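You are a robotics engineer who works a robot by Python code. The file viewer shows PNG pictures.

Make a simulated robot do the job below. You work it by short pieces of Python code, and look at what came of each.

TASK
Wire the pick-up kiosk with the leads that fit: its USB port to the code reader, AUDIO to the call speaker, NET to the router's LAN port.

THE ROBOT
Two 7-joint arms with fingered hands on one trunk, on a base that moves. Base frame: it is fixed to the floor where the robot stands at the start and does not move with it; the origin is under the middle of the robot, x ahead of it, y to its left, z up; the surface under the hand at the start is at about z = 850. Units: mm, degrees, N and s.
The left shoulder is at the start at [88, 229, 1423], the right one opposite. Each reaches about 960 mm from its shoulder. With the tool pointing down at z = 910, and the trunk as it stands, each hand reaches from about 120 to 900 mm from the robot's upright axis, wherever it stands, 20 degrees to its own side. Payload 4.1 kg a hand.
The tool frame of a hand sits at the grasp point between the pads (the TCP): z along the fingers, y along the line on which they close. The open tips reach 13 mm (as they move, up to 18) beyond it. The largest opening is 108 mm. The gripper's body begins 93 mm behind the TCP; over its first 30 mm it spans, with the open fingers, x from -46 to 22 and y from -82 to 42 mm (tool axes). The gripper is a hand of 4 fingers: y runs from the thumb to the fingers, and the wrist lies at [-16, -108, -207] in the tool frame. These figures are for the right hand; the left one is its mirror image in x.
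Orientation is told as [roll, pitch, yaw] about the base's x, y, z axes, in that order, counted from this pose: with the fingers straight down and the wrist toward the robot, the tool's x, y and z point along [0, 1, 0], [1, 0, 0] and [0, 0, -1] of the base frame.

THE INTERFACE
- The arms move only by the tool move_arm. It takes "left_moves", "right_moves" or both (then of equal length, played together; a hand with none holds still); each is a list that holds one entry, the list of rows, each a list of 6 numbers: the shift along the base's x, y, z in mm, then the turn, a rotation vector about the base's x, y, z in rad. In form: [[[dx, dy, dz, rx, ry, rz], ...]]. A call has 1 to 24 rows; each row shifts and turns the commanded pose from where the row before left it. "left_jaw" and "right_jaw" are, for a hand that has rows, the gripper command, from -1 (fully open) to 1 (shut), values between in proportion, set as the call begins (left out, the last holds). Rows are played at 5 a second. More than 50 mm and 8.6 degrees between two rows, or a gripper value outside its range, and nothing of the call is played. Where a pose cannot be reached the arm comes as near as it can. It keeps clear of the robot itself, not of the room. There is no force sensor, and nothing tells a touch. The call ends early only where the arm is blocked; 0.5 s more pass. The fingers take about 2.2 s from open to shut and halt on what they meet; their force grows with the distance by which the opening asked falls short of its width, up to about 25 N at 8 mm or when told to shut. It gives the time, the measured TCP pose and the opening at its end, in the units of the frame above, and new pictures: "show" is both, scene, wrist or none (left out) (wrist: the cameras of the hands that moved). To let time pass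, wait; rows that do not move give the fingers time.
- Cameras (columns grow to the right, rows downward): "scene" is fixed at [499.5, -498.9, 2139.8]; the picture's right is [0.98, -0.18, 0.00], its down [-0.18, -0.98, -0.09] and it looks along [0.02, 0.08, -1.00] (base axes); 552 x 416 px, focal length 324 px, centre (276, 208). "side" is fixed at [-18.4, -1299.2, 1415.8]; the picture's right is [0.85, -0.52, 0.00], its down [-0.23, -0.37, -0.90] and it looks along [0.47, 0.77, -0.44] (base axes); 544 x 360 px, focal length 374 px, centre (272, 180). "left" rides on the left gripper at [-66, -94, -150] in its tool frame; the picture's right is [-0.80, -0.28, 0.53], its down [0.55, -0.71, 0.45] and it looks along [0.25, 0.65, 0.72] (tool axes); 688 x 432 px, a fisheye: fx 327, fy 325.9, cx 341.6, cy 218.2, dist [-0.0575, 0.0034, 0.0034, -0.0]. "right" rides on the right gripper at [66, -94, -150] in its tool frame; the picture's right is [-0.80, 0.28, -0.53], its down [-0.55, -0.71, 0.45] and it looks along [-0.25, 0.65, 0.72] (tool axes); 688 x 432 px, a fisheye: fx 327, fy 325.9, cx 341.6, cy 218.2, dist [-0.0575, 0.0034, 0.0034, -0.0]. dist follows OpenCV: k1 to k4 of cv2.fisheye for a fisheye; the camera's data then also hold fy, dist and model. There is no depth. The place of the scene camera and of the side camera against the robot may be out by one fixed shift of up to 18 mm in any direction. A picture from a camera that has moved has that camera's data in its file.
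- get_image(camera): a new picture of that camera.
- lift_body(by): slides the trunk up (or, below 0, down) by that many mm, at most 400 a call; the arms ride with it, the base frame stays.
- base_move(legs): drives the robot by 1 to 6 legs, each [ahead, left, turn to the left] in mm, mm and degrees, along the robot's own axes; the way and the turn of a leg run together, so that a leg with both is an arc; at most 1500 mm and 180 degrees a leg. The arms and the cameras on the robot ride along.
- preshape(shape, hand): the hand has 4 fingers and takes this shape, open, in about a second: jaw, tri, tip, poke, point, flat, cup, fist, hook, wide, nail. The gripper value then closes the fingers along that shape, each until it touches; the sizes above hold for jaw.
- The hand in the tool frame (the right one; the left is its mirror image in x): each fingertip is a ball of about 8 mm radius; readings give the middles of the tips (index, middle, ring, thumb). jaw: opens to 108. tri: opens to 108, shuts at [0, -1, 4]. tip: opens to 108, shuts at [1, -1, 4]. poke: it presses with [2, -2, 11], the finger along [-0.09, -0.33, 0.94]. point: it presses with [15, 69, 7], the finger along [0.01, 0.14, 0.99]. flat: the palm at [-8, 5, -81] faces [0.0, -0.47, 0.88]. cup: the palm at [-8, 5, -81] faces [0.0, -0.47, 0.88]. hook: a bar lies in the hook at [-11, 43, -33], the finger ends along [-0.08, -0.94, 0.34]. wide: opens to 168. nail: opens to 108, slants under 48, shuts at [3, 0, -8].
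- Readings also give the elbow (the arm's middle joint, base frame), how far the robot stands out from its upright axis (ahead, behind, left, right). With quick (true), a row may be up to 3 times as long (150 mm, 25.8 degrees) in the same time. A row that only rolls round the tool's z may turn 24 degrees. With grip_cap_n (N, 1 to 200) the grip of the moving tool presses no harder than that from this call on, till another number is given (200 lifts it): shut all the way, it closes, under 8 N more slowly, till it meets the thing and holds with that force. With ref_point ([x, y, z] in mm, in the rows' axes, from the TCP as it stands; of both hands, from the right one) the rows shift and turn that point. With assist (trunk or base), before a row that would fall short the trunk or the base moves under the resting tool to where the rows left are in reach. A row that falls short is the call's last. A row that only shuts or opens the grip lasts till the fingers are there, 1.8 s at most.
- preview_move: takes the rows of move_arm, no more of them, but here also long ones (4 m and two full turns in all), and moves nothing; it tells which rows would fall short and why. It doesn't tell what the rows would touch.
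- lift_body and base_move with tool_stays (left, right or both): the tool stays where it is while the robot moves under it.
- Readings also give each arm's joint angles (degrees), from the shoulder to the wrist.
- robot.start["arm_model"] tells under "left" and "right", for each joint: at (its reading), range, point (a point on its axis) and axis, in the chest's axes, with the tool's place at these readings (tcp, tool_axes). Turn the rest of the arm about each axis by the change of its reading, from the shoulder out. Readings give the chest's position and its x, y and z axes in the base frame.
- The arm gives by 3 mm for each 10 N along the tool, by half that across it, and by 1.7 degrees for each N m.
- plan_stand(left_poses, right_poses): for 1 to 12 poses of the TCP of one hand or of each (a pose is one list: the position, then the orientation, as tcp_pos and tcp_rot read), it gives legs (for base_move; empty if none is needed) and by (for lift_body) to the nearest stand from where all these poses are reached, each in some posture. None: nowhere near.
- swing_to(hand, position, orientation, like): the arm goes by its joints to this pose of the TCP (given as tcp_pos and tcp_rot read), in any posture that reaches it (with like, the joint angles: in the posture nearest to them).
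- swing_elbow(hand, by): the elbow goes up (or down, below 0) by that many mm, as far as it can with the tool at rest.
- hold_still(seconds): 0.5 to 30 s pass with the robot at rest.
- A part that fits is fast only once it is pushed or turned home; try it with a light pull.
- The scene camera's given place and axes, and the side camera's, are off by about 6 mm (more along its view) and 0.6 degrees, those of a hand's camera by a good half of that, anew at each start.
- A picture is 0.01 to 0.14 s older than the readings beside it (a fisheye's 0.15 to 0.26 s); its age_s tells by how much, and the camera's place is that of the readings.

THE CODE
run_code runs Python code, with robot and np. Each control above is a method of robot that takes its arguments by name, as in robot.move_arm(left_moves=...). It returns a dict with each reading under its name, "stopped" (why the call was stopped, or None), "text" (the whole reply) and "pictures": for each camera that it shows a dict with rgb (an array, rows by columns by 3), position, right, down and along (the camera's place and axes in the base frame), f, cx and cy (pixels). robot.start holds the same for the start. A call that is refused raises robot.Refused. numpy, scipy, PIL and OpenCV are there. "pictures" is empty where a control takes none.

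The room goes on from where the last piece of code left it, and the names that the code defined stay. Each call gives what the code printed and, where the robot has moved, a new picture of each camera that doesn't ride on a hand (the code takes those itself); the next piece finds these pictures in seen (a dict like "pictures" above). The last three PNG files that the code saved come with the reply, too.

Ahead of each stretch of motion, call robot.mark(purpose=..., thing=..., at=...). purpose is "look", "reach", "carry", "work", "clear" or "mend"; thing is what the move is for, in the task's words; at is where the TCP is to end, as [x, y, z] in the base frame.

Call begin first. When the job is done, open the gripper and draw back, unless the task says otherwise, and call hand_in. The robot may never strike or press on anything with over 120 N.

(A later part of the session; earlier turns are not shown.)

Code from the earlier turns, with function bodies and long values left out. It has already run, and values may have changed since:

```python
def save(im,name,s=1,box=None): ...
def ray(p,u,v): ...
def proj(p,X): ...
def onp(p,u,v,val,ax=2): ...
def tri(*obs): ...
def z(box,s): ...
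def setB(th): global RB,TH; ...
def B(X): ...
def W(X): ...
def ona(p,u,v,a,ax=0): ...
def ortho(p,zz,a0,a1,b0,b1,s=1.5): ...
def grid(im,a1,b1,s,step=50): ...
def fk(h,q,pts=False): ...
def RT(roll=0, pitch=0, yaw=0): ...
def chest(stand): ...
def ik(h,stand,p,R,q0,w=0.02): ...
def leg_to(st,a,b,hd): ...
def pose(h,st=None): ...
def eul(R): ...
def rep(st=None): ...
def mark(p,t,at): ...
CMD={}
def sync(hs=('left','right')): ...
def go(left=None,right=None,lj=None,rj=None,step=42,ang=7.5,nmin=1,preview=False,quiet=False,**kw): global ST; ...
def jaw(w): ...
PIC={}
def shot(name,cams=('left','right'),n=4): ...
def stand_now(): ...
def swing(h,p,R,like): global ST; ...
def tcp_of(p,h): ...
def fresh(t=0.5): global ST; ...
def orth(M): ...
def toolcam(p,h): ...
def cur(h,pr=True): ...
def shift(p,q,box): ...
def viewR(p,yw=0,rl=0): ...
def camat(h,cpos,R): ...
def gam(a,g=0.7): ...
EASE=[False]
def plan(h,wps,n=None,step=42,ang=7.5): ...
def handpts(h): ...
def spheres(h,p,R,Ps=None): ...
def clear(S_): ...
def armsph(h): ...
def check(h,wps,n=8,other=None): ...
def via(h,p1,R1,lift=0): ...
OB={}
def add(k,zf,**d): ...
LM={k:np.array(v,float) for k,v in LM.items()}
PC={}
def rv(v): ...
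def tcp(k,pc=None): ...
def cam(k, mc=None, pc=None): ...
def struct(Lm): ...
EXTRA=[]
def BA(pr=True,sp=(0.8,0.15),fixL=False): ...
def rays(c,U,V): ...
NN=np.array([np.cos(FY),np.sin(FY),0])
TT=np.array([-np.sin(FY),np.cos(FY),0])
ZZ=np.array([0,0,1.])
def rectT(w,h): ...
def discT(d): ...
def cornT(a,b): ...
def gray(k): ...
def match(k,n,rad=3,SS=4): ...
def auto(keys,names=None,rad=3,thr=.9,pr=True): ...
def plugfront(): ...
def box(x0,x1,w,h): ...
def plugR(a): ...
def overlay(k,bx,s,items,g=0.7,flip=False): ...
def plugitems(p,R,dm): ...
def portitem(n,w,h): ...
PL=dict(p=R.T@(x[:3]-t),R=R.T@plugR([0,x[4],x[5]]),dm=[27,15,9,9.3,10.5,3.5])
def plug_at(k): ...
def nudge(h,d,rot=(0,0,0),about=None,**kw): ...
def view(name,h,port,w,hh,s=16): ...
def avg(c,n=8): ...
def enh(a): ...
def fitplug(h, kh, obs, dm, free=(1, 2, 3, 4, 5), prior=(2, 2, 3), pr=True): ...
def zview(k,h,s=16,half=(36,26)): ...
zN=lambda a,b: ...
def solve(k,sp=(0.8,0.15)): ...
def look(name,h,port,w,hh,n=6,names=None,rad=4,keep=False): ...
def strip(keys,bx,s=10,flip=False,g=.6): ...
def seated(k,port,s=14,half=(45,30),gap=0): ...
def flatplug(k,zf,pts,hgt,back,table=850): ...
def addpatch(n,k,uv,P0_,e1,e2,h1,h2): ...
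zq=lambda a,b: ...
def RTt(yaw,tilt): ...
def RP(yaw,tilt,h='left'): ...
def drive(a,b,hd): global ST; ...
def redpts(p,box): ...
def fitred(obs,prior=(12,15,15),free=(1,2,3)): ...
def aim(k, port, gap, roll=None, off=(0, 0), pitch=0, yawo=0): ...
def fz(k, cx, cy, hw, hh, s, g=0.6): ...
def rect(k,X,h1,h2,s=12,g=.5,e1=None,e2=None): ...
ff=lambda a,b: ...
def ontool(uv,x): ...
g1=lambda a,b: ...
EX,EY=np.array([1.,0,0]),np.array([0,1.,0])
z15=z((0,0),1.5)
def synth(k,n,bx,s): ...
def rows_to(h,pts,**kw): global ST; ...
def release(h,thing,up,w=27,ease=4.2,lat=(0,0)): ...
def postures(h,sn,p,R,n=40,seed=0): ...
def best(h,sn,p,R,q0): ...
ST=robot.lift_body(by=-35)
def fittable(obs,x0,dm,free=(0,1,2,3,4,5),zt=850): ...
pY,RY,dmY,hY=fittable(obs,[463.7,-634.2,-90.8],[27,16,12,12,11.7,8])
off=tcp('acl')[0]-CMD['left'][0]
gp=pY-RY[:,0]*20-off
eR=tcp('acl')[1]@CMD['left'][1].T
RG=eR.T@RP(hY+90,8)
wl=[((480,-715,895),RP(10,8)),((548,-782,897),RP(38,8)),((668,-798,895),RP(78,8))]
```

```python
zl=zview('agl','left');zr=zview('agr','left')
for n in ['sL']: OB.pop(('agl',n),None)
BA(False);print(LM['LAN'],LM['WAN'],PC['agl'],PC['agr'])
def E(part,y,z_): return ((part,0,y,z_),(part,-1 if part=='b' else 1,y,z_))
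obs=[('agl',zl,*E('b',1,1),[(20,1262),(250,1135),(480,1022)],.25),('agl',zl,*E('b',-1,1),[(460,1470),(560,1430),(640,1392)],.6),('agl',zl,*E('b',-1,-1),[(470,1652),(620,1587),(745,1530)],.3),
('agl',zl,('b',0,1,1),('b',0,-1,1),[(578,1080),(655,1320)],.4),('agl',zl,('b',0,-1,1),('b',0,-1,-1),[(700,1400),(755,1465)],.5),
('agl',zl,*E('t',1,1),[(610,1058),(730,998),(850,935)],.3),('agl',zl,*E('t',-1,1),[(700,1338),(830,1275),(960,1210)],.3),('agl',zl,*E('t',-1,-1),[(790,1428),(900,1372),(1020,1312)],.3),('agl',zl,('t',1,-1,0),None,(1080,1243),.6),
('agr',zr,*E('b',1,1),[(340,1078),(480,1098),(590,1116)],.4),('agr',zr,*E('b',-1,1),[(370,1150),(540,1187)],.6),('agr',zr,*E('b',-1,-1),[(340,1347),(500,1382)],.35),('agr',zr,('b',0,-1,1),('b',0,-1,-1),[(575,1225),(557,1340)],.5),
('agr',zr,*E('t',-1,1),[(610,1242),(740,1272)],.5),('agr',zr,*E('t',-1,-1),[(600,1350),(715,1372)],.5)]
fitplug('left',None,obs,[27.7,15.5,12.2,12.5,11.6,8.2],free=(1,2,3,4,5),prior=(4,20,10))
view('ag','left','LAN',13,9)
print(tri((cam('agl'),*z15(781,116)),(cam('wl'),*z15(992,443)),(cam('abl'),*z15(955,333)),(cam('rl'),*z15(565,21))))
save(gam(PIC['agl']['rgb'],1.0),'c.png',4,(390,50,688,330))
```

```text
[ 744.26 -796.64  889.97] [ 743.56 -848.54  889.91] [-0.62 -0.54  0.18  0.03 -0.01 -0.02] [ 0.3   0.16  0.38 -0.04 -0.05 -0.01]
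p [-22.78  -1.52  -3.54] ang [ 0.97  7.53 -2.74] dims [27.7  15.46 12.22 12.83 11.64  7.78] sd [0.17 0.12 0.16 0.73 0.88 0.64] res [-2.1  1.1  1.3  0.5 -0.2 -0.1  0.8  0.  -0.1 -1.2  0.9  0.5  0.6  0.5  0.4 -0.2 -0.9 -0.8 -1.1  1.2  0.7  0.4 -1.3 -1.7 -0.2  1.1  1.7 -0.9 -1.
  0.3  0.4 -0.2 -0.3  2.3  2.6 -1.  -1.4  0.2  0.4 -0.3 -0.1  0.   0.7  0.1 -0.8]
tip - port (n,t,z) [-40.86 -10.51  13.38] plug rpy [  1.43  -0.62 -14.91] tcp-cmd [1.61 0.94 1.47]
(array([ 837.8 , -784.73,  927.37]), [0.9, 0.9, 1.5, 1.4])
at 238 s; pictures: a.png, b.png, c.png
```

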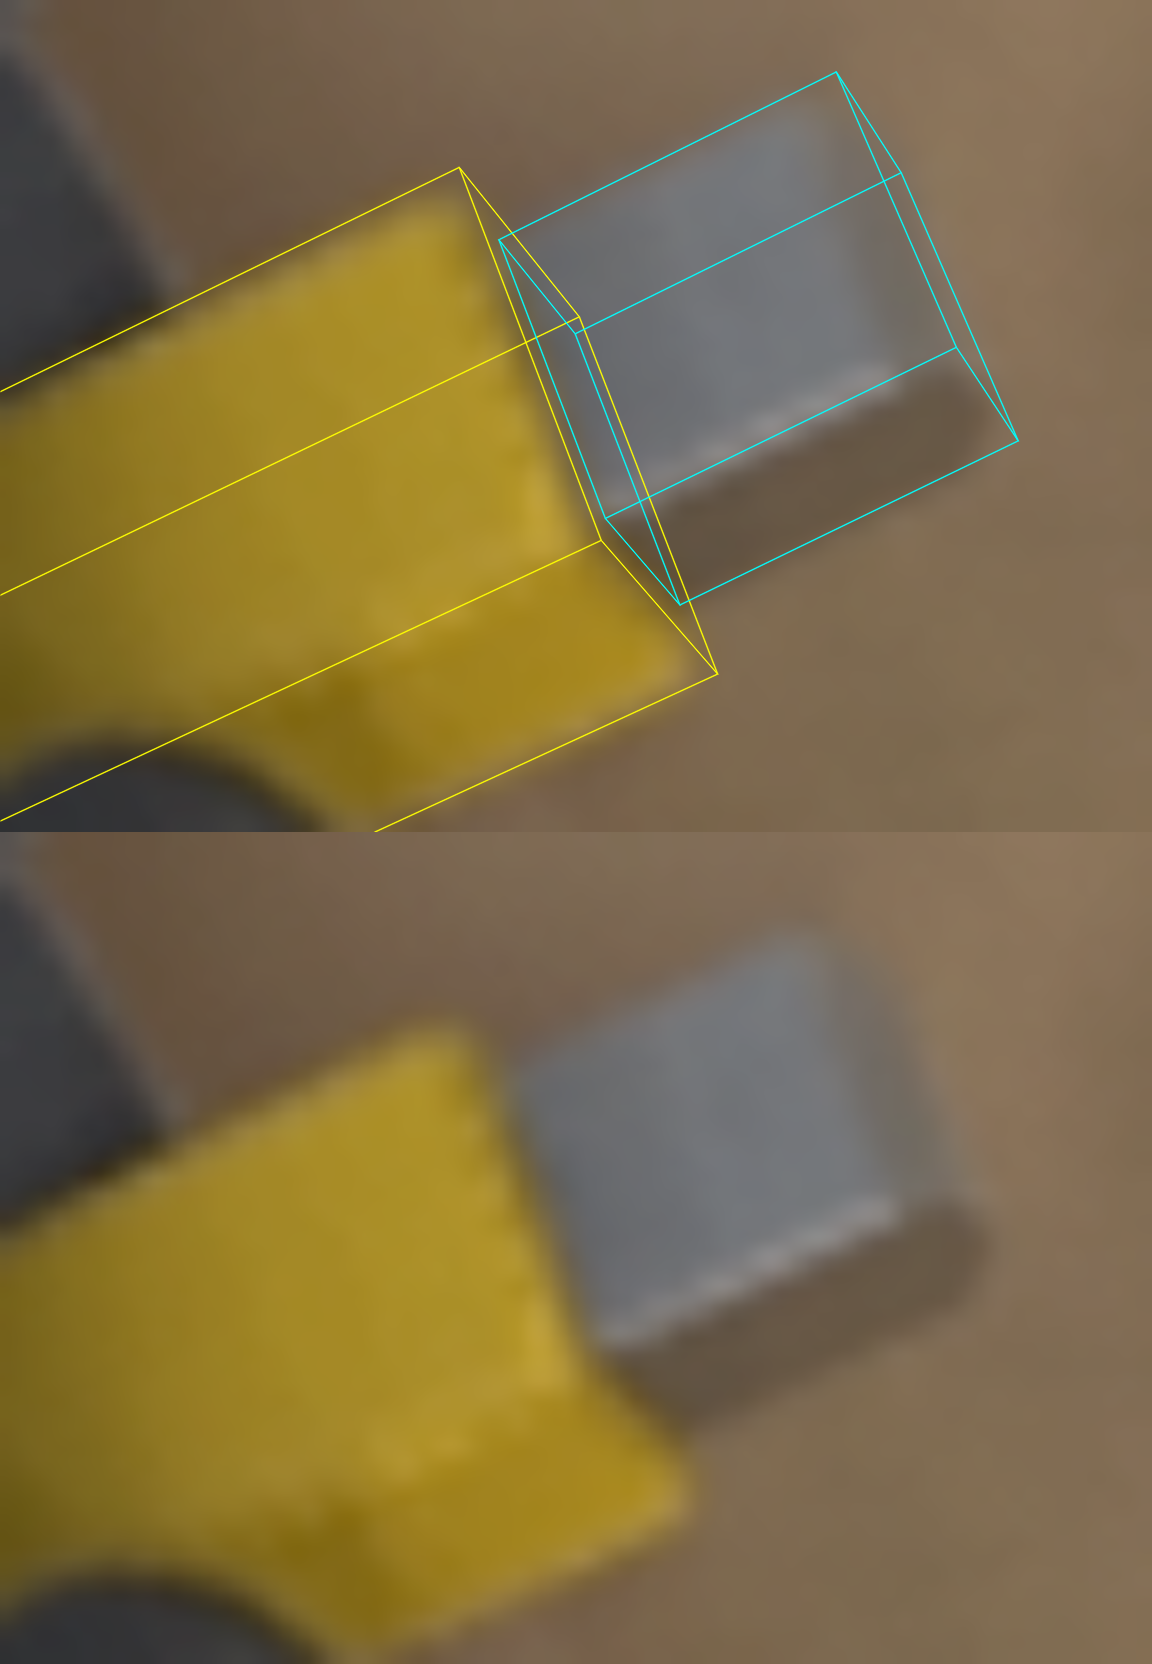

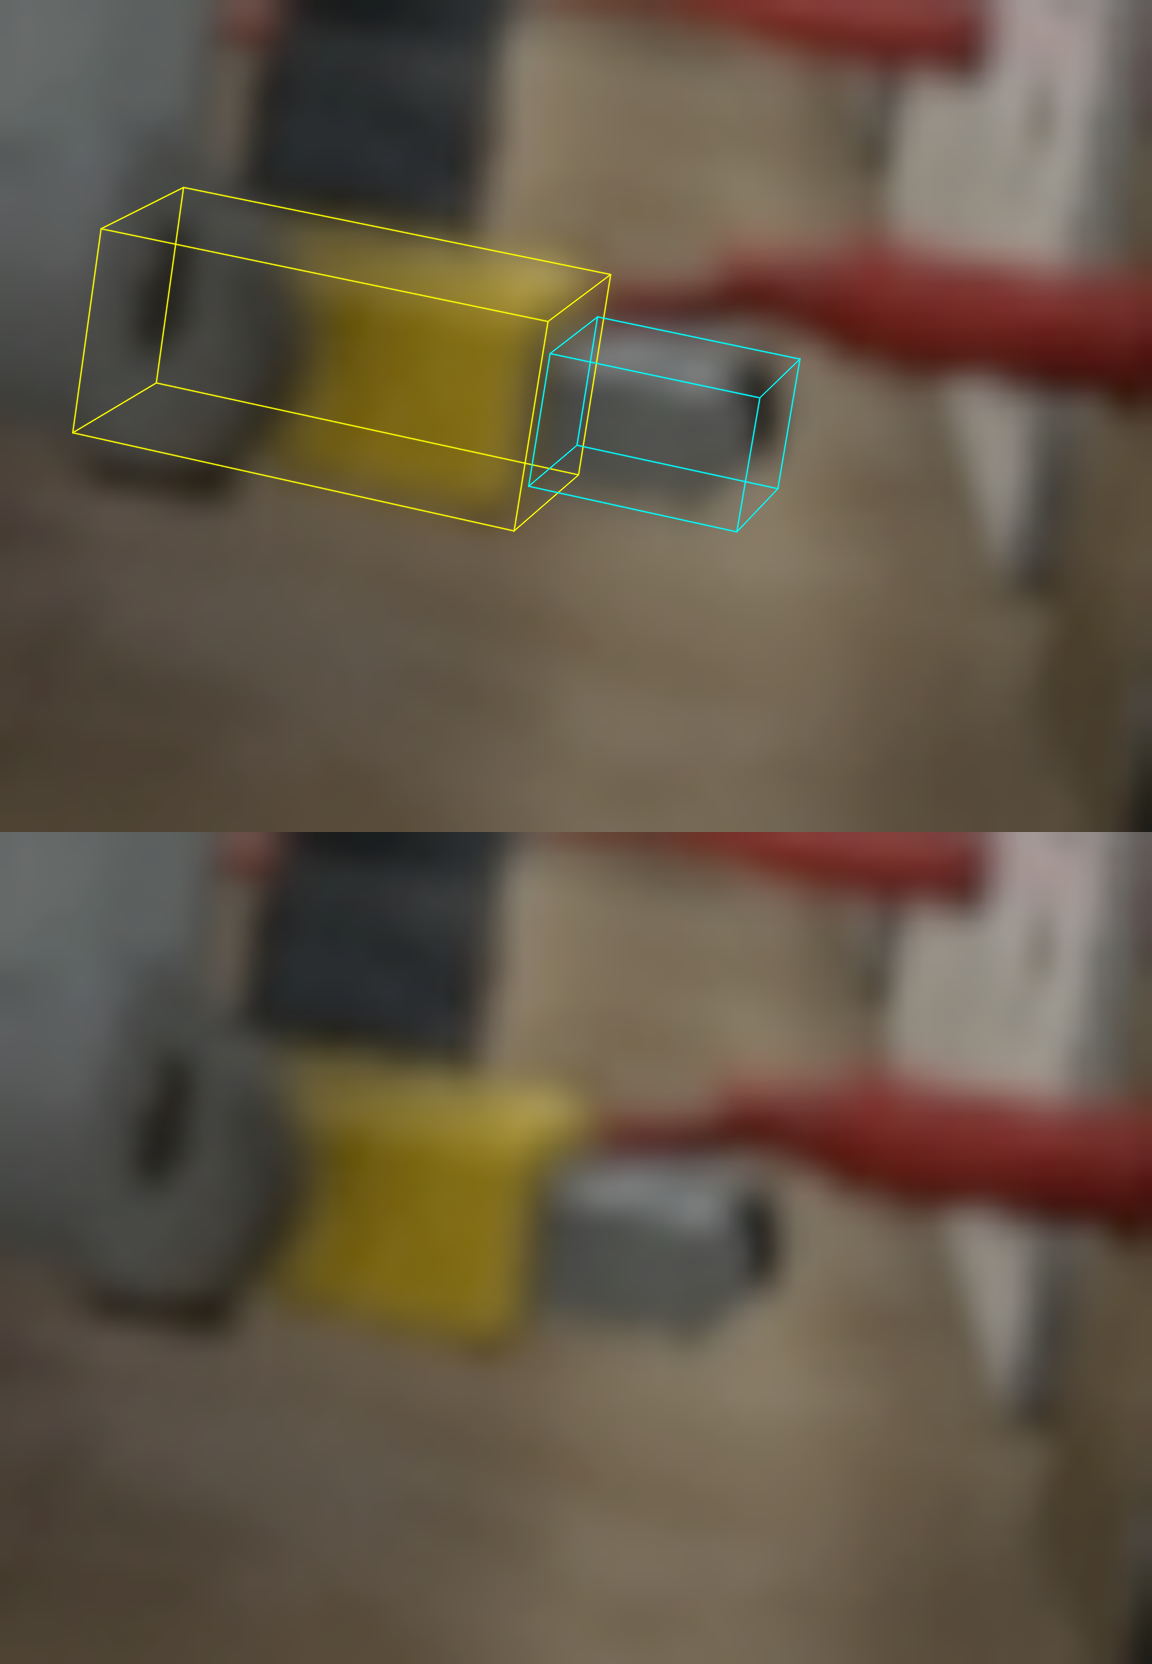

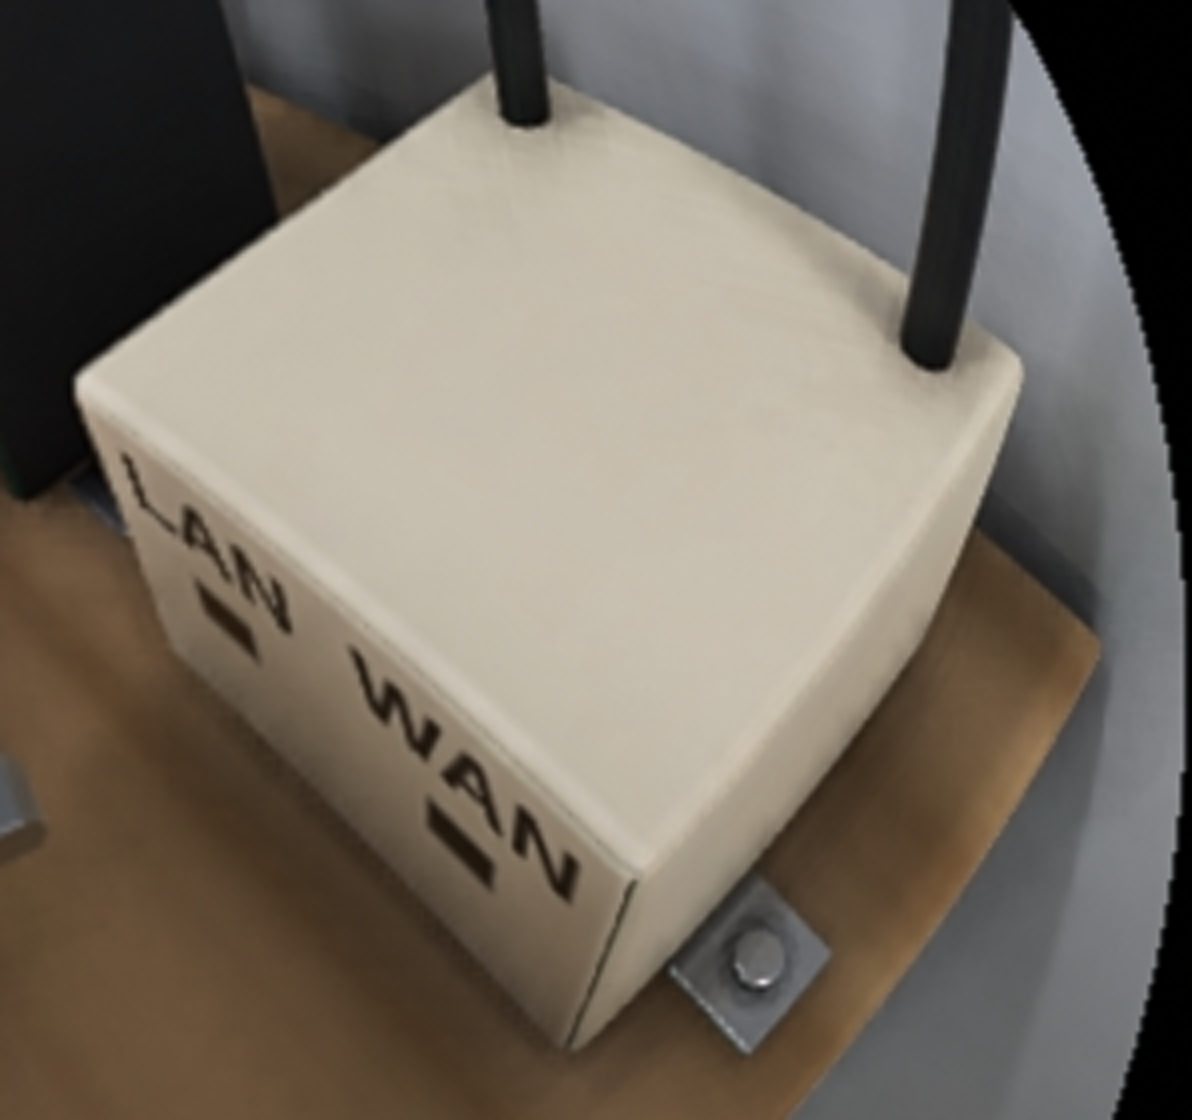

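```python
z4=z((390,50),4)
for n,uv,zz_,hh in [('aL',(525,118),929,6),('aR',(928,358),929,6),('q1',(828,955),852.5,5),('q2',(748,1050),852.5,5)]:
    print(n,addpatch(n,'agl',z4(*uv),np.array([0,0,zz_*1.]),EX,EY,hh,hh));OB.pop(('agl',n))
eL=np.array([onp(cam('agl'),*z4(*uv),928) for uv in [(100,358),(270,225),(470,88)]]);print(eL)
p1,R1=aim('agl','LAN',4,roll=0);print(p1,eul(R1))
check('left',[(p1,R1),(p1+NN*21,R1)],3)
go(left=[(p1,R1),(p1+NN*21,R1)],preview=True)
```

```text
aL [ 833.   -788.81  929.  ]
aR [ 831.63 -866.11  929.  ]
q1 [ 788.32 -899.38  852.5 ]
q2 [ 766.67 -899.02  852.5 ]
[[ 749.42 -773.9   928.  ]
 [ 785.58 -773.14  928.  ]
 [ 835.42 -775.2   928.  ]]
[ 703.66 -796.65  881.99] [-7.31  1.39 92.01]
[ 676. -797.  887.] [  58.    3.  -74.   63.   38. -110.  160.] err 0.1 mrg 5 [(35, 'table', 0), (49, 'tray', 9)] arms 36
[ 695. -797.  882.] [  57.   -2.  -66.   50.   32. -109.  156.] err 0.1 mrg 6 [(31, 'table', 0), (42, 'router', 5)] arms 38
[ 725. -797.  882.] [  64.   -8.  -69.   33.   38. -100.  153.] err 0.0 mrg 15 [(13, 'router', 2), (31, 'table', 0)] arms 52
4 every row is in reach
left fingertips at the last pose, as now bent (base frame): [[410.0, -987.0, 890.0], [387.0, -994.0, 945.0], [369.0, -989.0, 949.0], [399.0, -1012.0, 892.0]]
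at 238 s; pictures: scene, side
```

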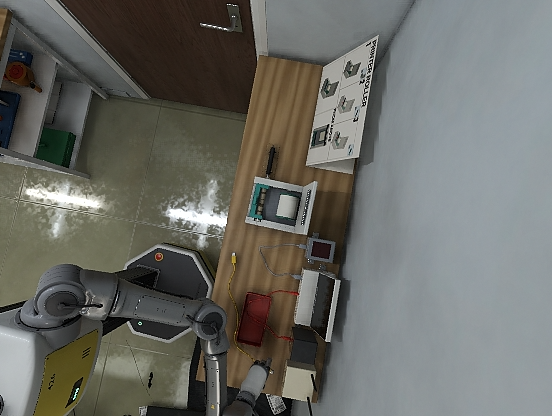

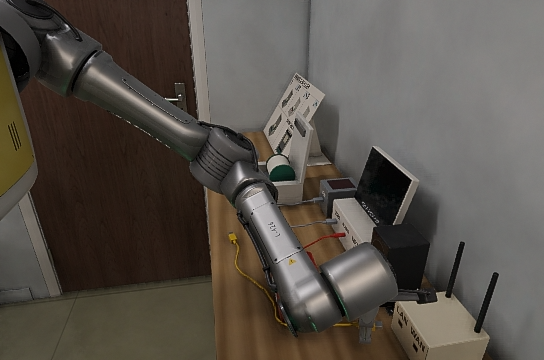

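```python
go(left=[(p1,R1)],step=14,ang=4)
NM={'l':['aL','aR','q1','q2','LAN','WAN'],'r':['kN','LAN','WAN']}
look('ah','left','LAN',13,9,names=NM)
for n in ['aL','aR','q1','q2']:
    r=match('ahl',n,5);print(n,None if r is None else (round(r[1],2),r[2].round(1)))
items=[(np.array([LM[n]+[-2,0,0],LM[n]+[2,0,0],LM[n]+[0,-2,0],LM[n]+[0,2,0]]),[(0,1),(2,3)],(0,255,0)) for n in ['aL','aR','q1','q2']]+[(eL,[(0,1),(1,2)],(255,0,0))]
save(overlay('ahl',(340,120,688,432),3,items,g=.9),'c.png')
```

```text
left [ 704.78 -796.99  881.4 ] [-7.2  1.4 91.7] dev [ 1.12 -0.34 -0.59] [-0.01  0.11 -0.31] w 12.0 q [  60.4   -1.3  -70.4   49.5   39.  -107.4  160.1]
ahl [('aL', np.float64(0.97), [3.5, -2.0]), ('aR', np.float64(0.98), [4.0, -3.8]), ('q1', np.float64(0.96), [2.1, 0.1])]
ahr [('LAN', np.float64(0.95), [0.2, 0.9]), ('WAN', np.float64(0.98), [0.6, -0.6])]
tip - port (n,t,z) [-5.86 -0.91 -3.77] plug rpy [ 0.4  -0.6  -0.79] tcp-cmd [-0.2   0.03 -2.66]
aL (np.float64(0.97), array([0.1, 0.2]))
aR (np.float64(0.98), array([ 0. , -0.1]))
q1 (np.float64(0.96), array([-0.2,  0.1]))
q2 (np.float64(0.86), array([0.4, 0.3]))
at 239 s; pictures: scene, side, a.png, b.png, c.png
```

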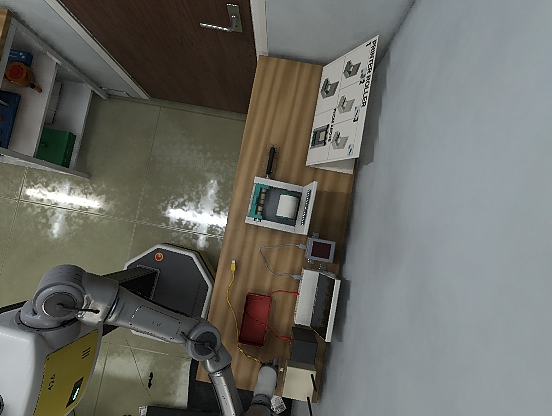

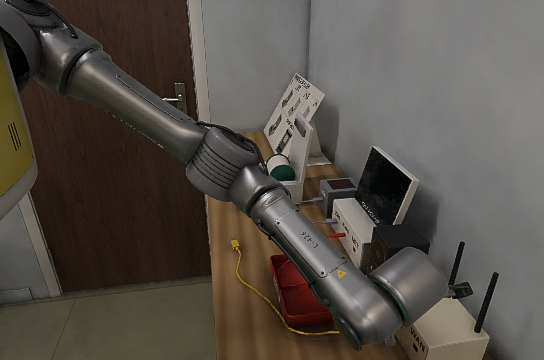

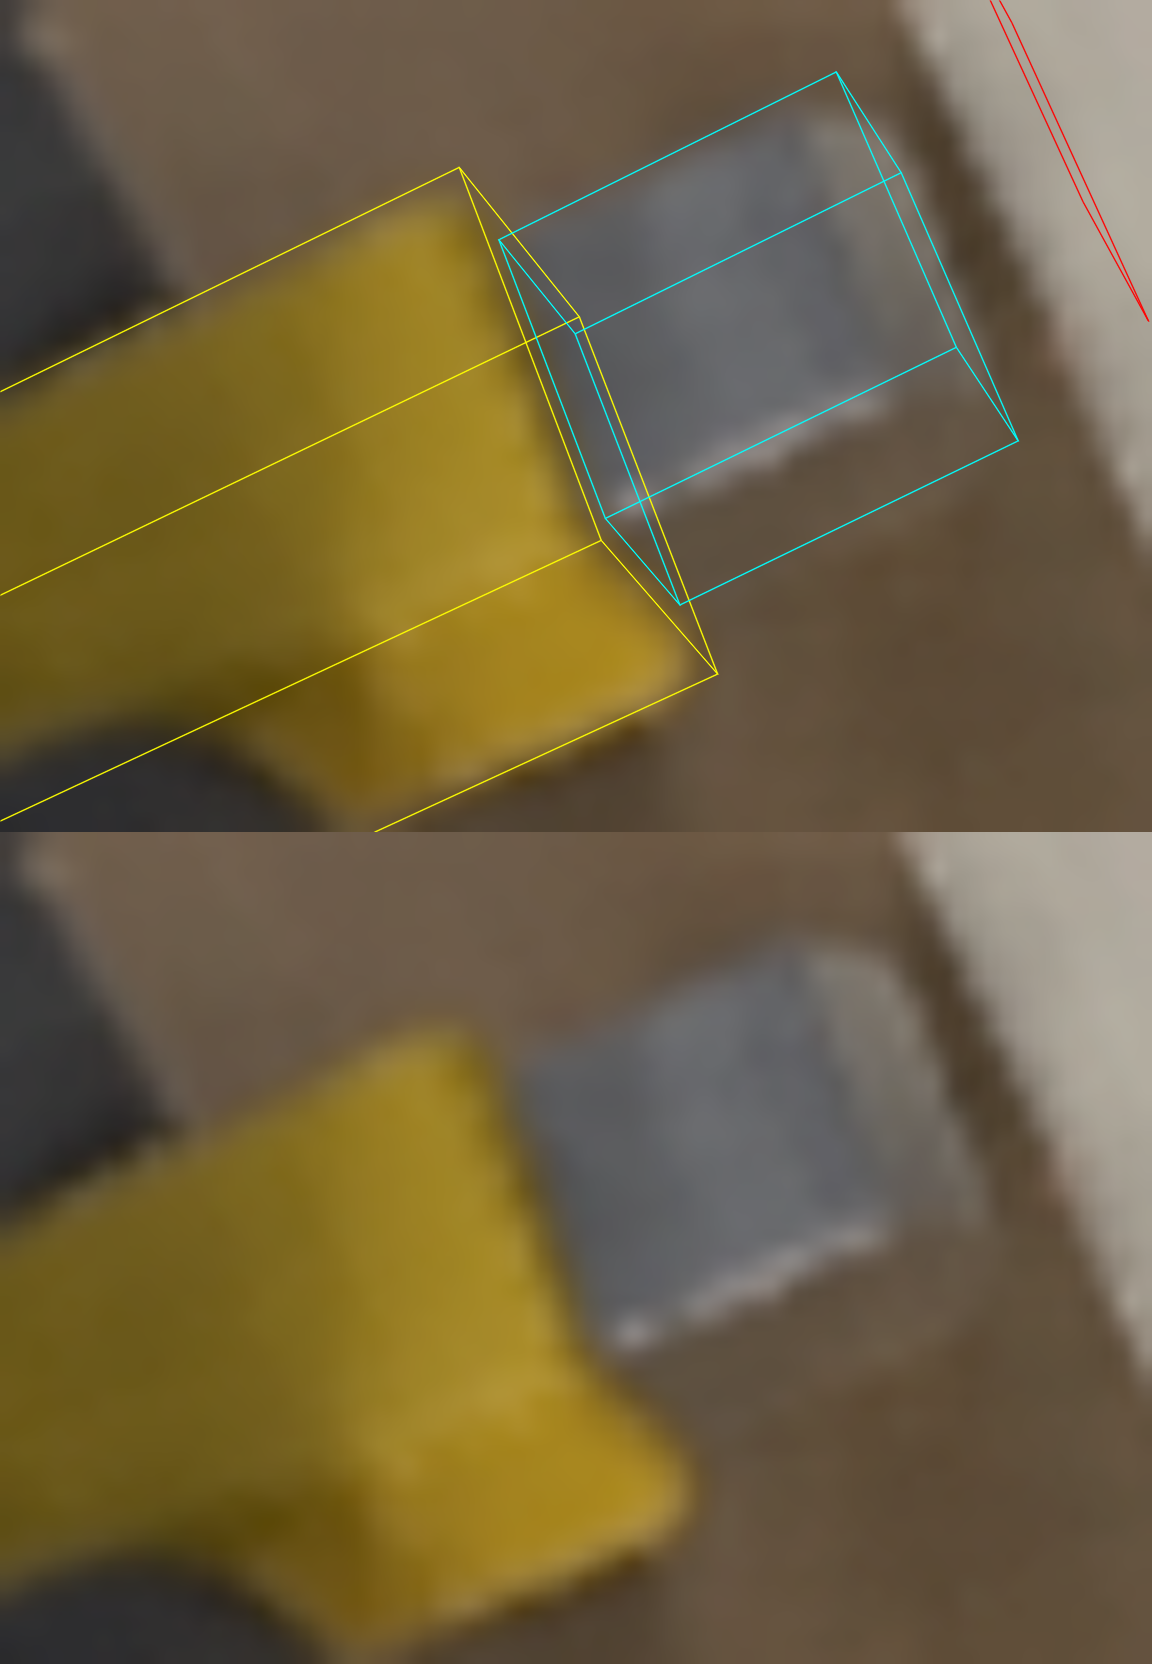

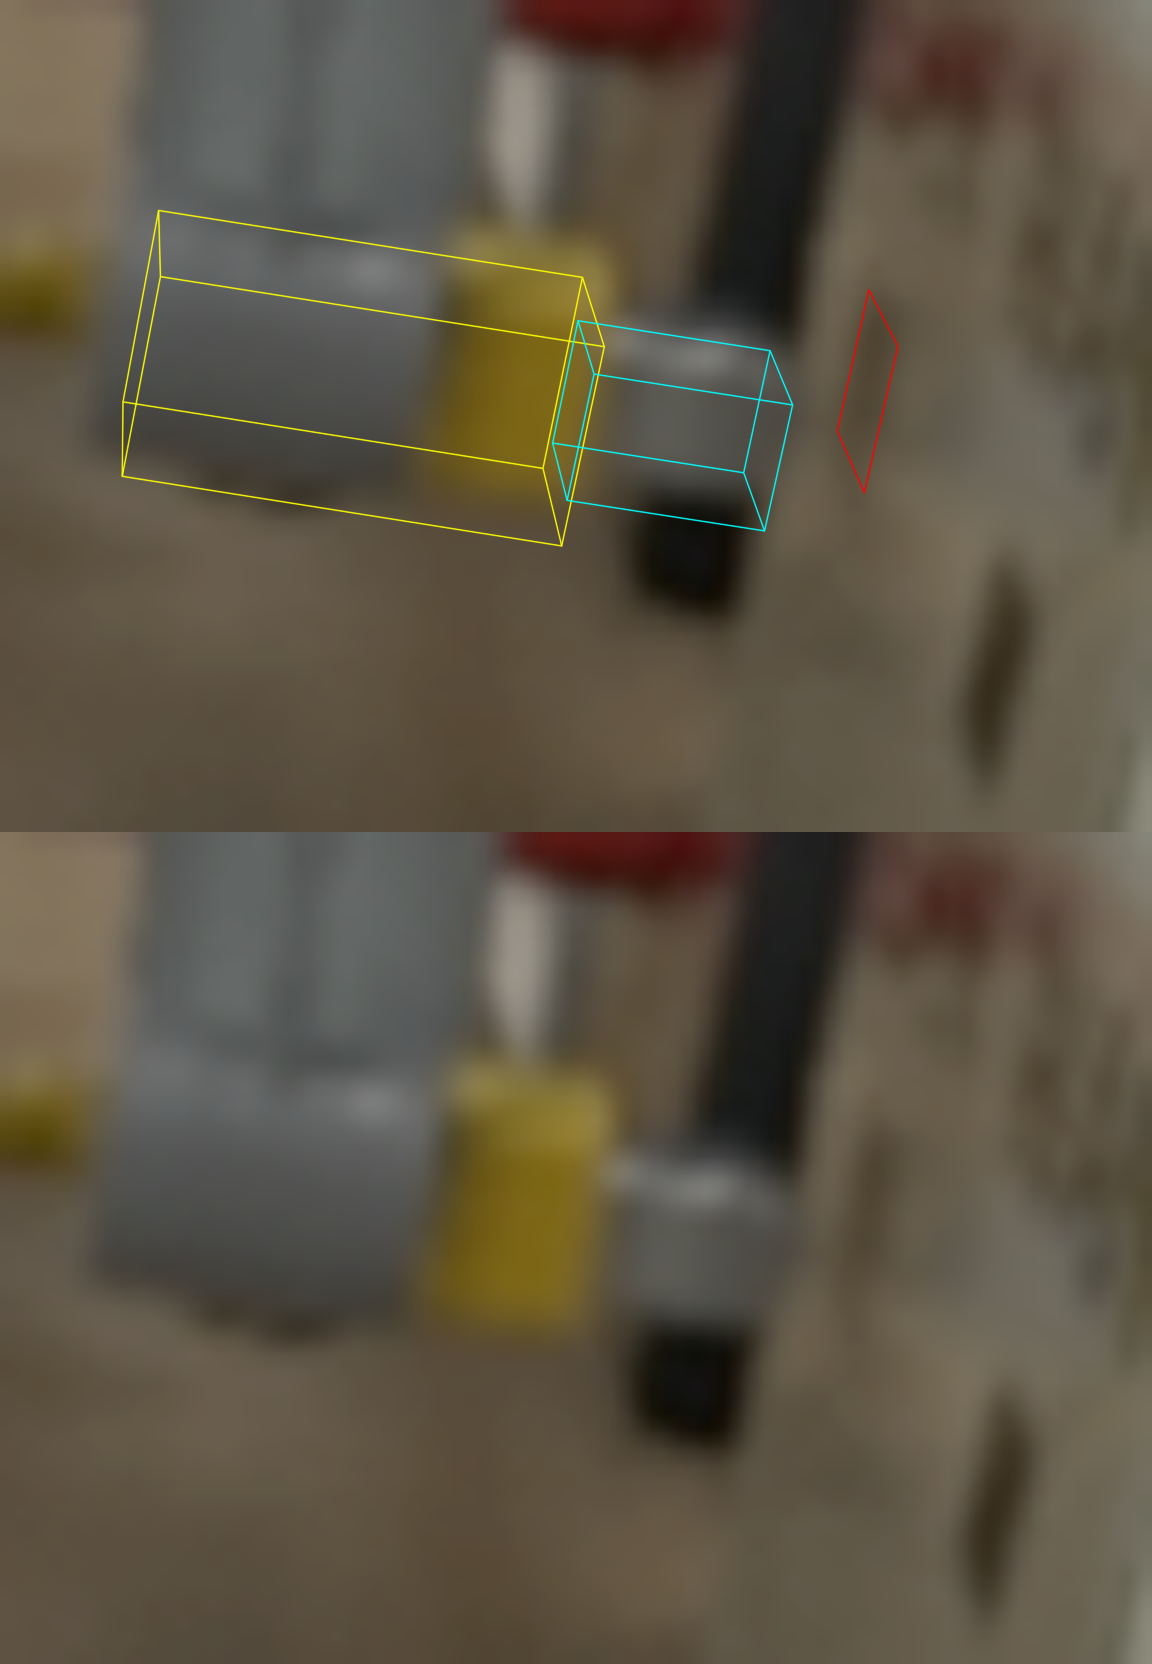

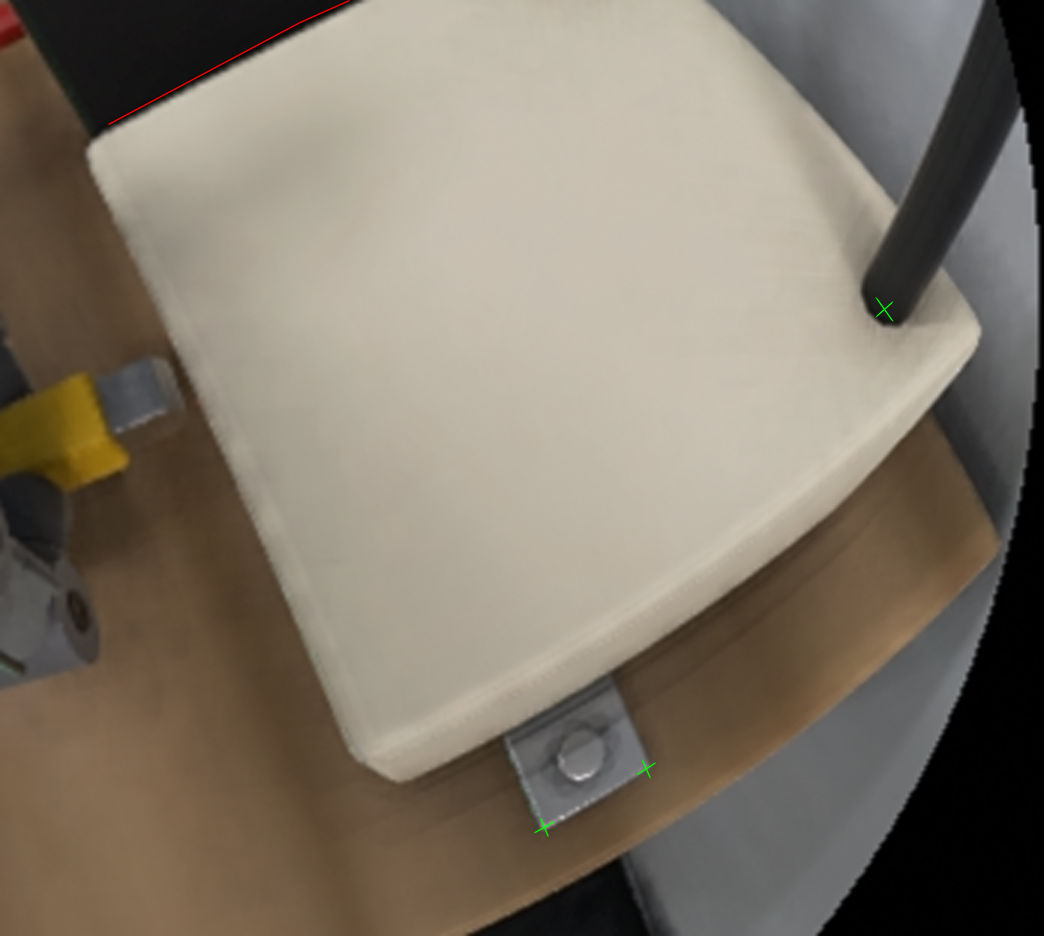

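```python
for n,uv in [('aL',(525,118)),('aR',(928,358)),('q1',(828,955)),('q2',(748,1050))]:
    OB[('agl',n)]=(np.array(z4(*uv)),.2);r=match('ahl',n,5);OB[('ahl',n)]=(r[0],.3)
auto(['ahr'],['LAN','WAN'],3)
EXTRA[2:]=[lambda m,pc,Lm:[(Lm['q1'][2]-Lm['p1'][2])/.4,(Lm['q2'][2]-Lm['q1'][2])/.2,(Lm['aL'][2]-Lm['aR'][2])/.5]]
PC.pop('ahl');BA(False);print({n:LM[n] for n in ['LAN','aL','aR','q1','q2','p1']},PC['agl'],PC['ahl'],PC['ahr'])
view('ah','left','LAN',13,9)
for zt in [928,931,934]:
    print(zt,[onp(cam('agl'),*z4(*uv),zt)[1].round(1) for uv in [(100,358),(270,225)]],[onp(cam('ahl'),*z((340,120),3)(*uv),zt)[1].round(1) for uv in [(112,128),(300,30)]])
```

```text
ahr [('LAN', np.float64(0.95), [-0.2, 1.1]), ('WAN', np.float64(0.98), [0.0, -0.1])]
{'LAN': array([ 744.3 , -796.68,  889.99]), 'aL': array([ 838.12, -784.97,  924.84]), 'aR': array([ 836.86, -865.03,  924.79]), 'q1': array([ 788.83, -899.62,  851.8 ]), 'q2': array([ 767.13, -899.35,  851.78]), 'p1': array([ 779.41, -742.46,  851.81])} [-0.66 -0.76  0.41 -0.03 -0.04 -0.02] [-0.43  0.64 -0.26  0.1   0.03 -0.09] [ 0.39  0.19  0.35 -0.11 -0.05  0.01]
tip - port (n,t,z) [-4.68 -0.47 -2.1 ] plug rpy [-0.01  0.31 -1.08] tcp-cmd [ 0.94  0.55 -0.42]
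928 [np.float64(-773.8), np.float64(-773.0)] [np.float64(-773.1), np.float64(-773.6)]
931 [np.float64(-776.7), np.float64(-776.0)] [np.float64(-776.1), np.float64(-776.6)]
934 [np.float64(-779.7), np.float64(-779.0)] [np.float64(-779.2), np.float64(-779.6)]
at 239 s; pictures: a.png, b.png
```

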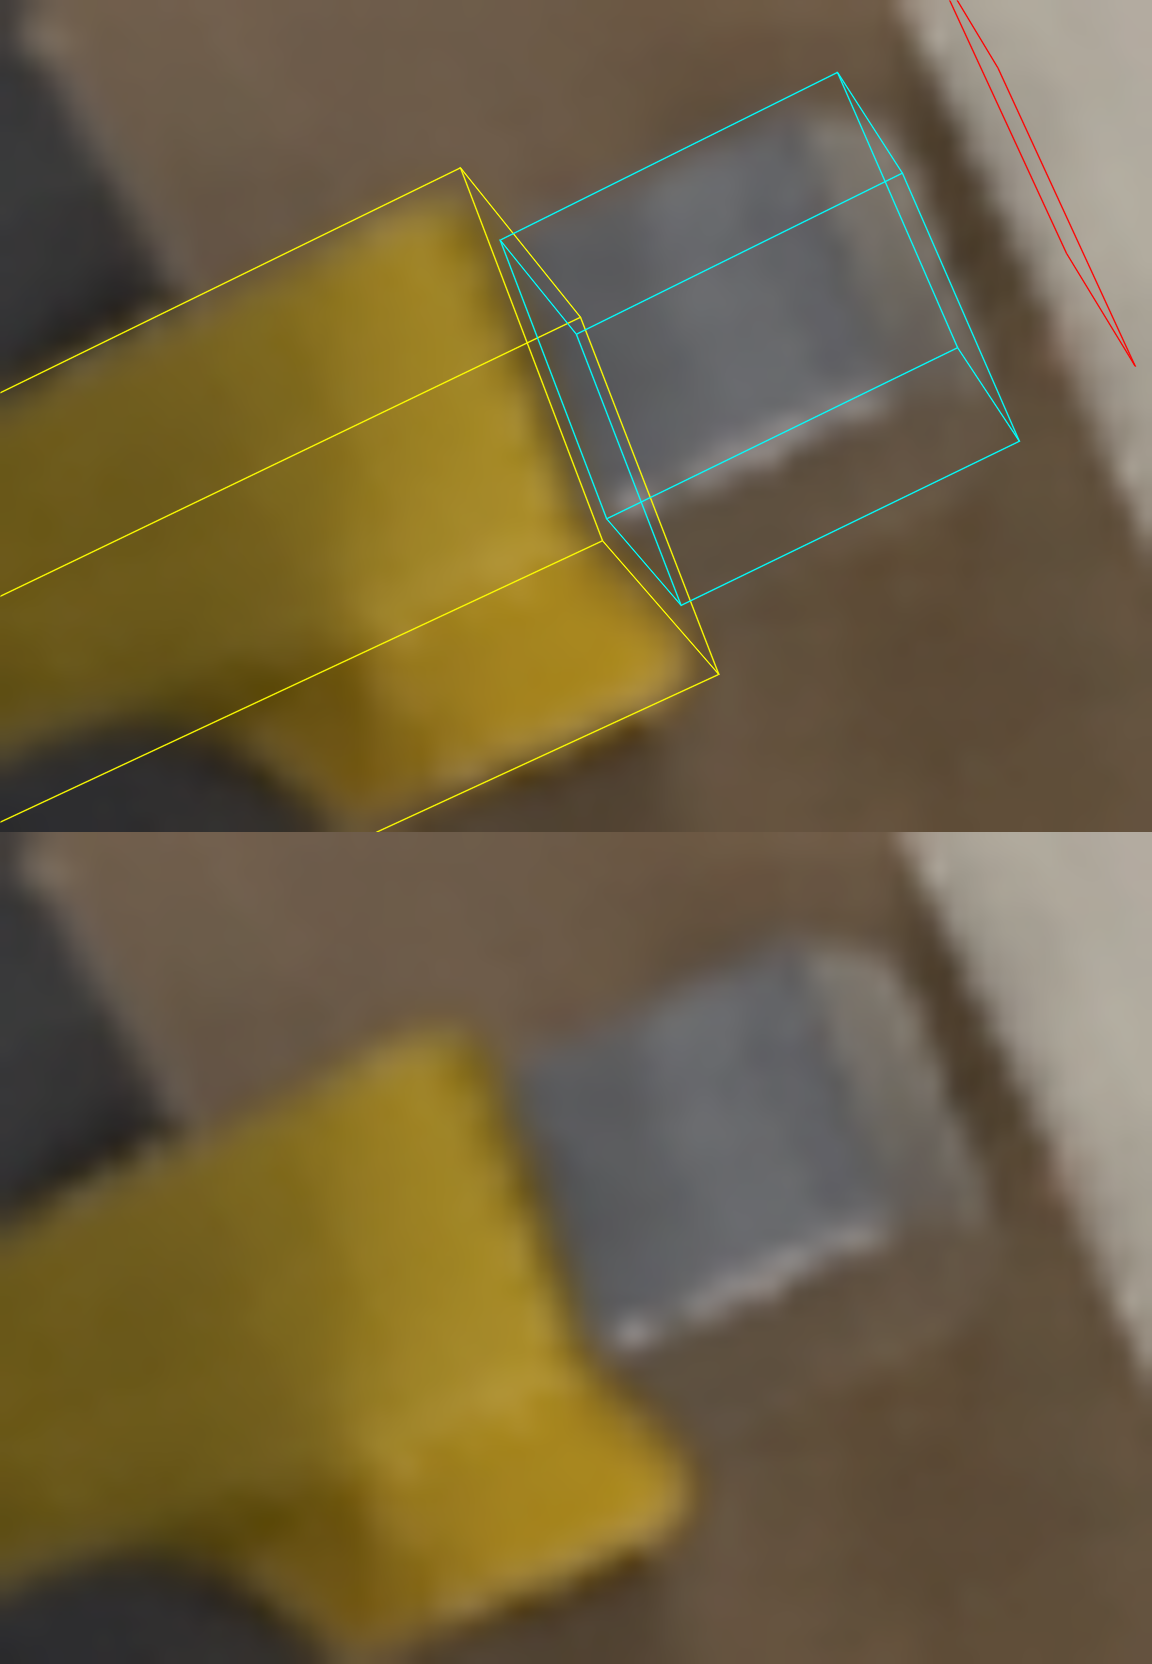

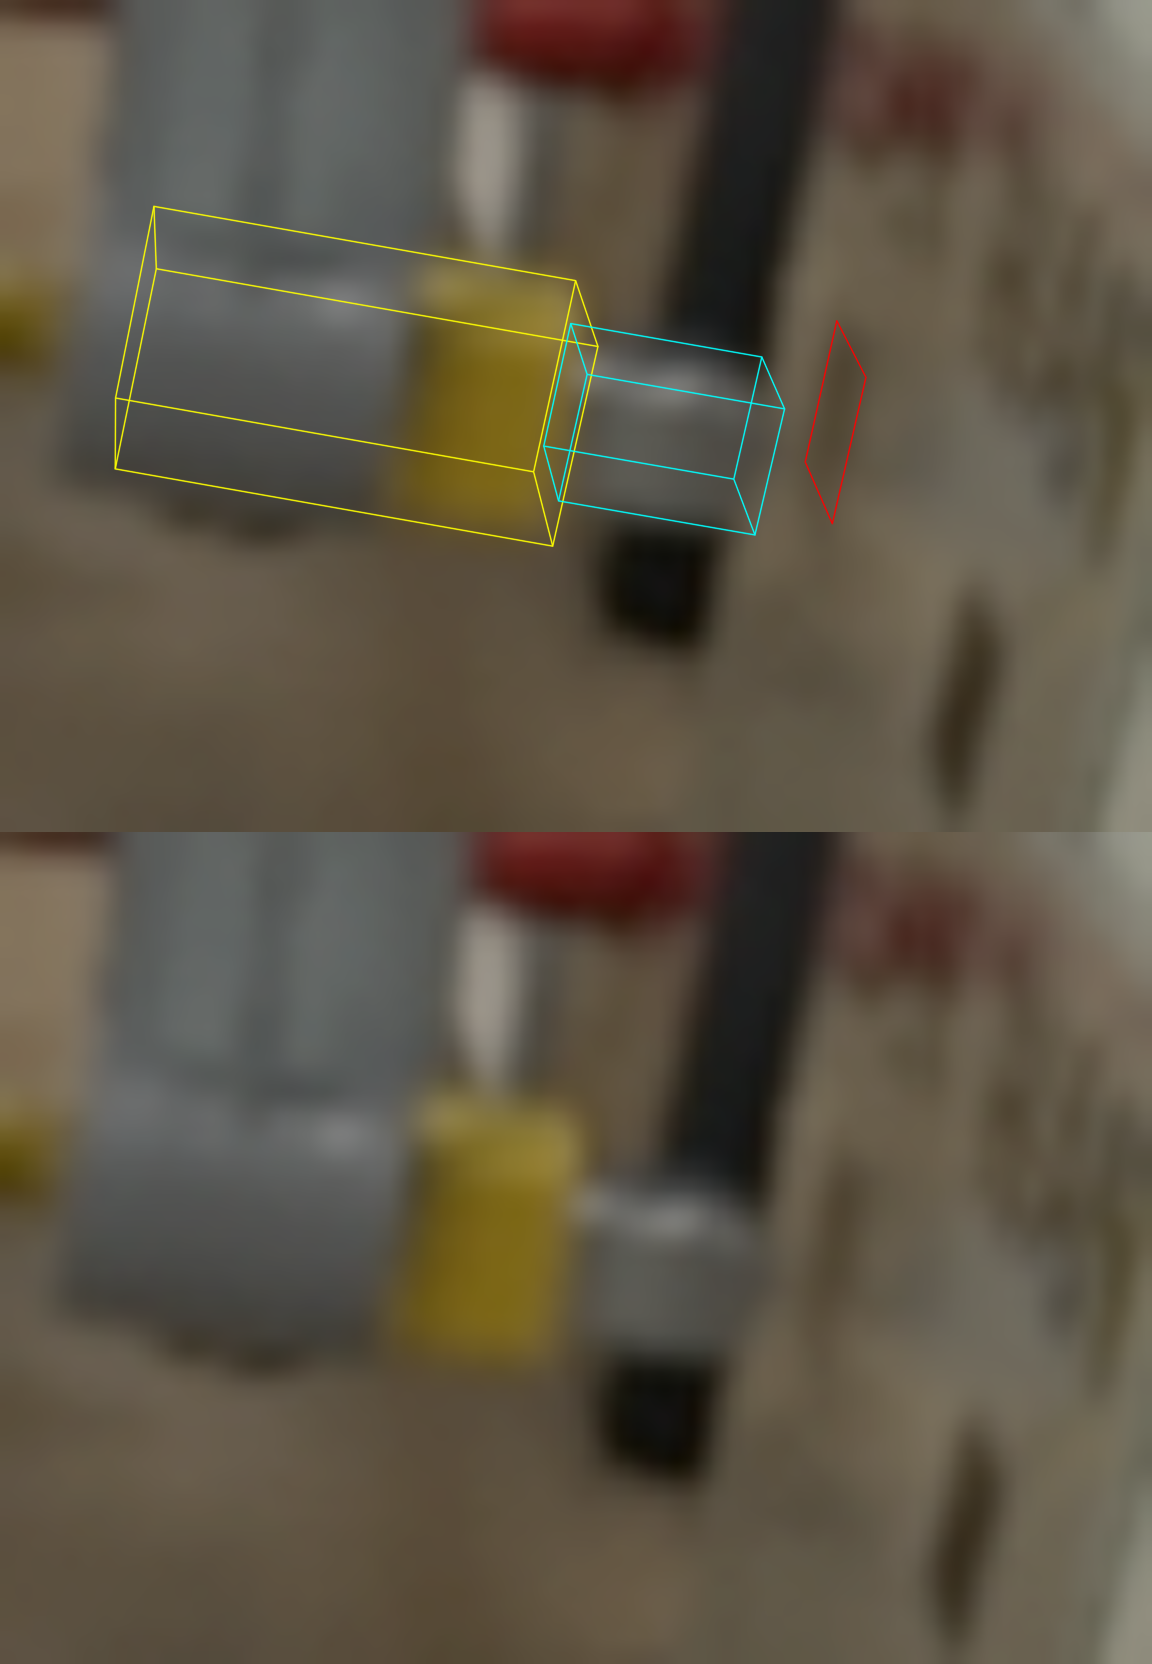

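```python
for n,hh in [('aL',6),('aR',6),('q1',5),('q2',5)]:
    o_=OB[('ahl',n)];X0=LM[n].copy();addpatch(n,'ahl',proj(cam('ahl'),X0),X0,EX,EY,hh,hh);OB[('ahl',n)]=o_
NM={'l':['aL','aR','q1','q2'],'r':['WAN']}
mark('work','router LAN port',CMD['left'][0]+NN*21)
EASE[0]=False
nudge('left',NN*3.6+TT*.6+ZZ*2.2,nmin=2)
look('ai','left','LAN',13,9,names=NM)
```

```text
left [ 706.33 -795.99  883.5 ] [-7.3  1.4 91.7] dev [-0.94  0.12 -0.69] [-0.01  0.01 -0.31] w 11.3 q [  60.7   -1.3  -70.3   49.    39.1 -107.2  159.6]
ail [('aL', np.float64(0.99), [1.1, -1.3]), ('aR', np.float64(0.99), [1.2, -1.7]), ('q1', np.float64(0.98), [1.6, -1.3]), ('q2', np.float64(0.95), [1.8, -1.4])]
air [('WAN', np.float64(0.98), [0.6, -0.2])]
tip - port (n,t,z) [-1.95  0.26 -0.41] plug rpy [-0.05  0.2  -1.06] tcp-cmd [ 0.08  0.68 -1.  ]
at 240 s; pictures: scene, side, a.png, b.png
```

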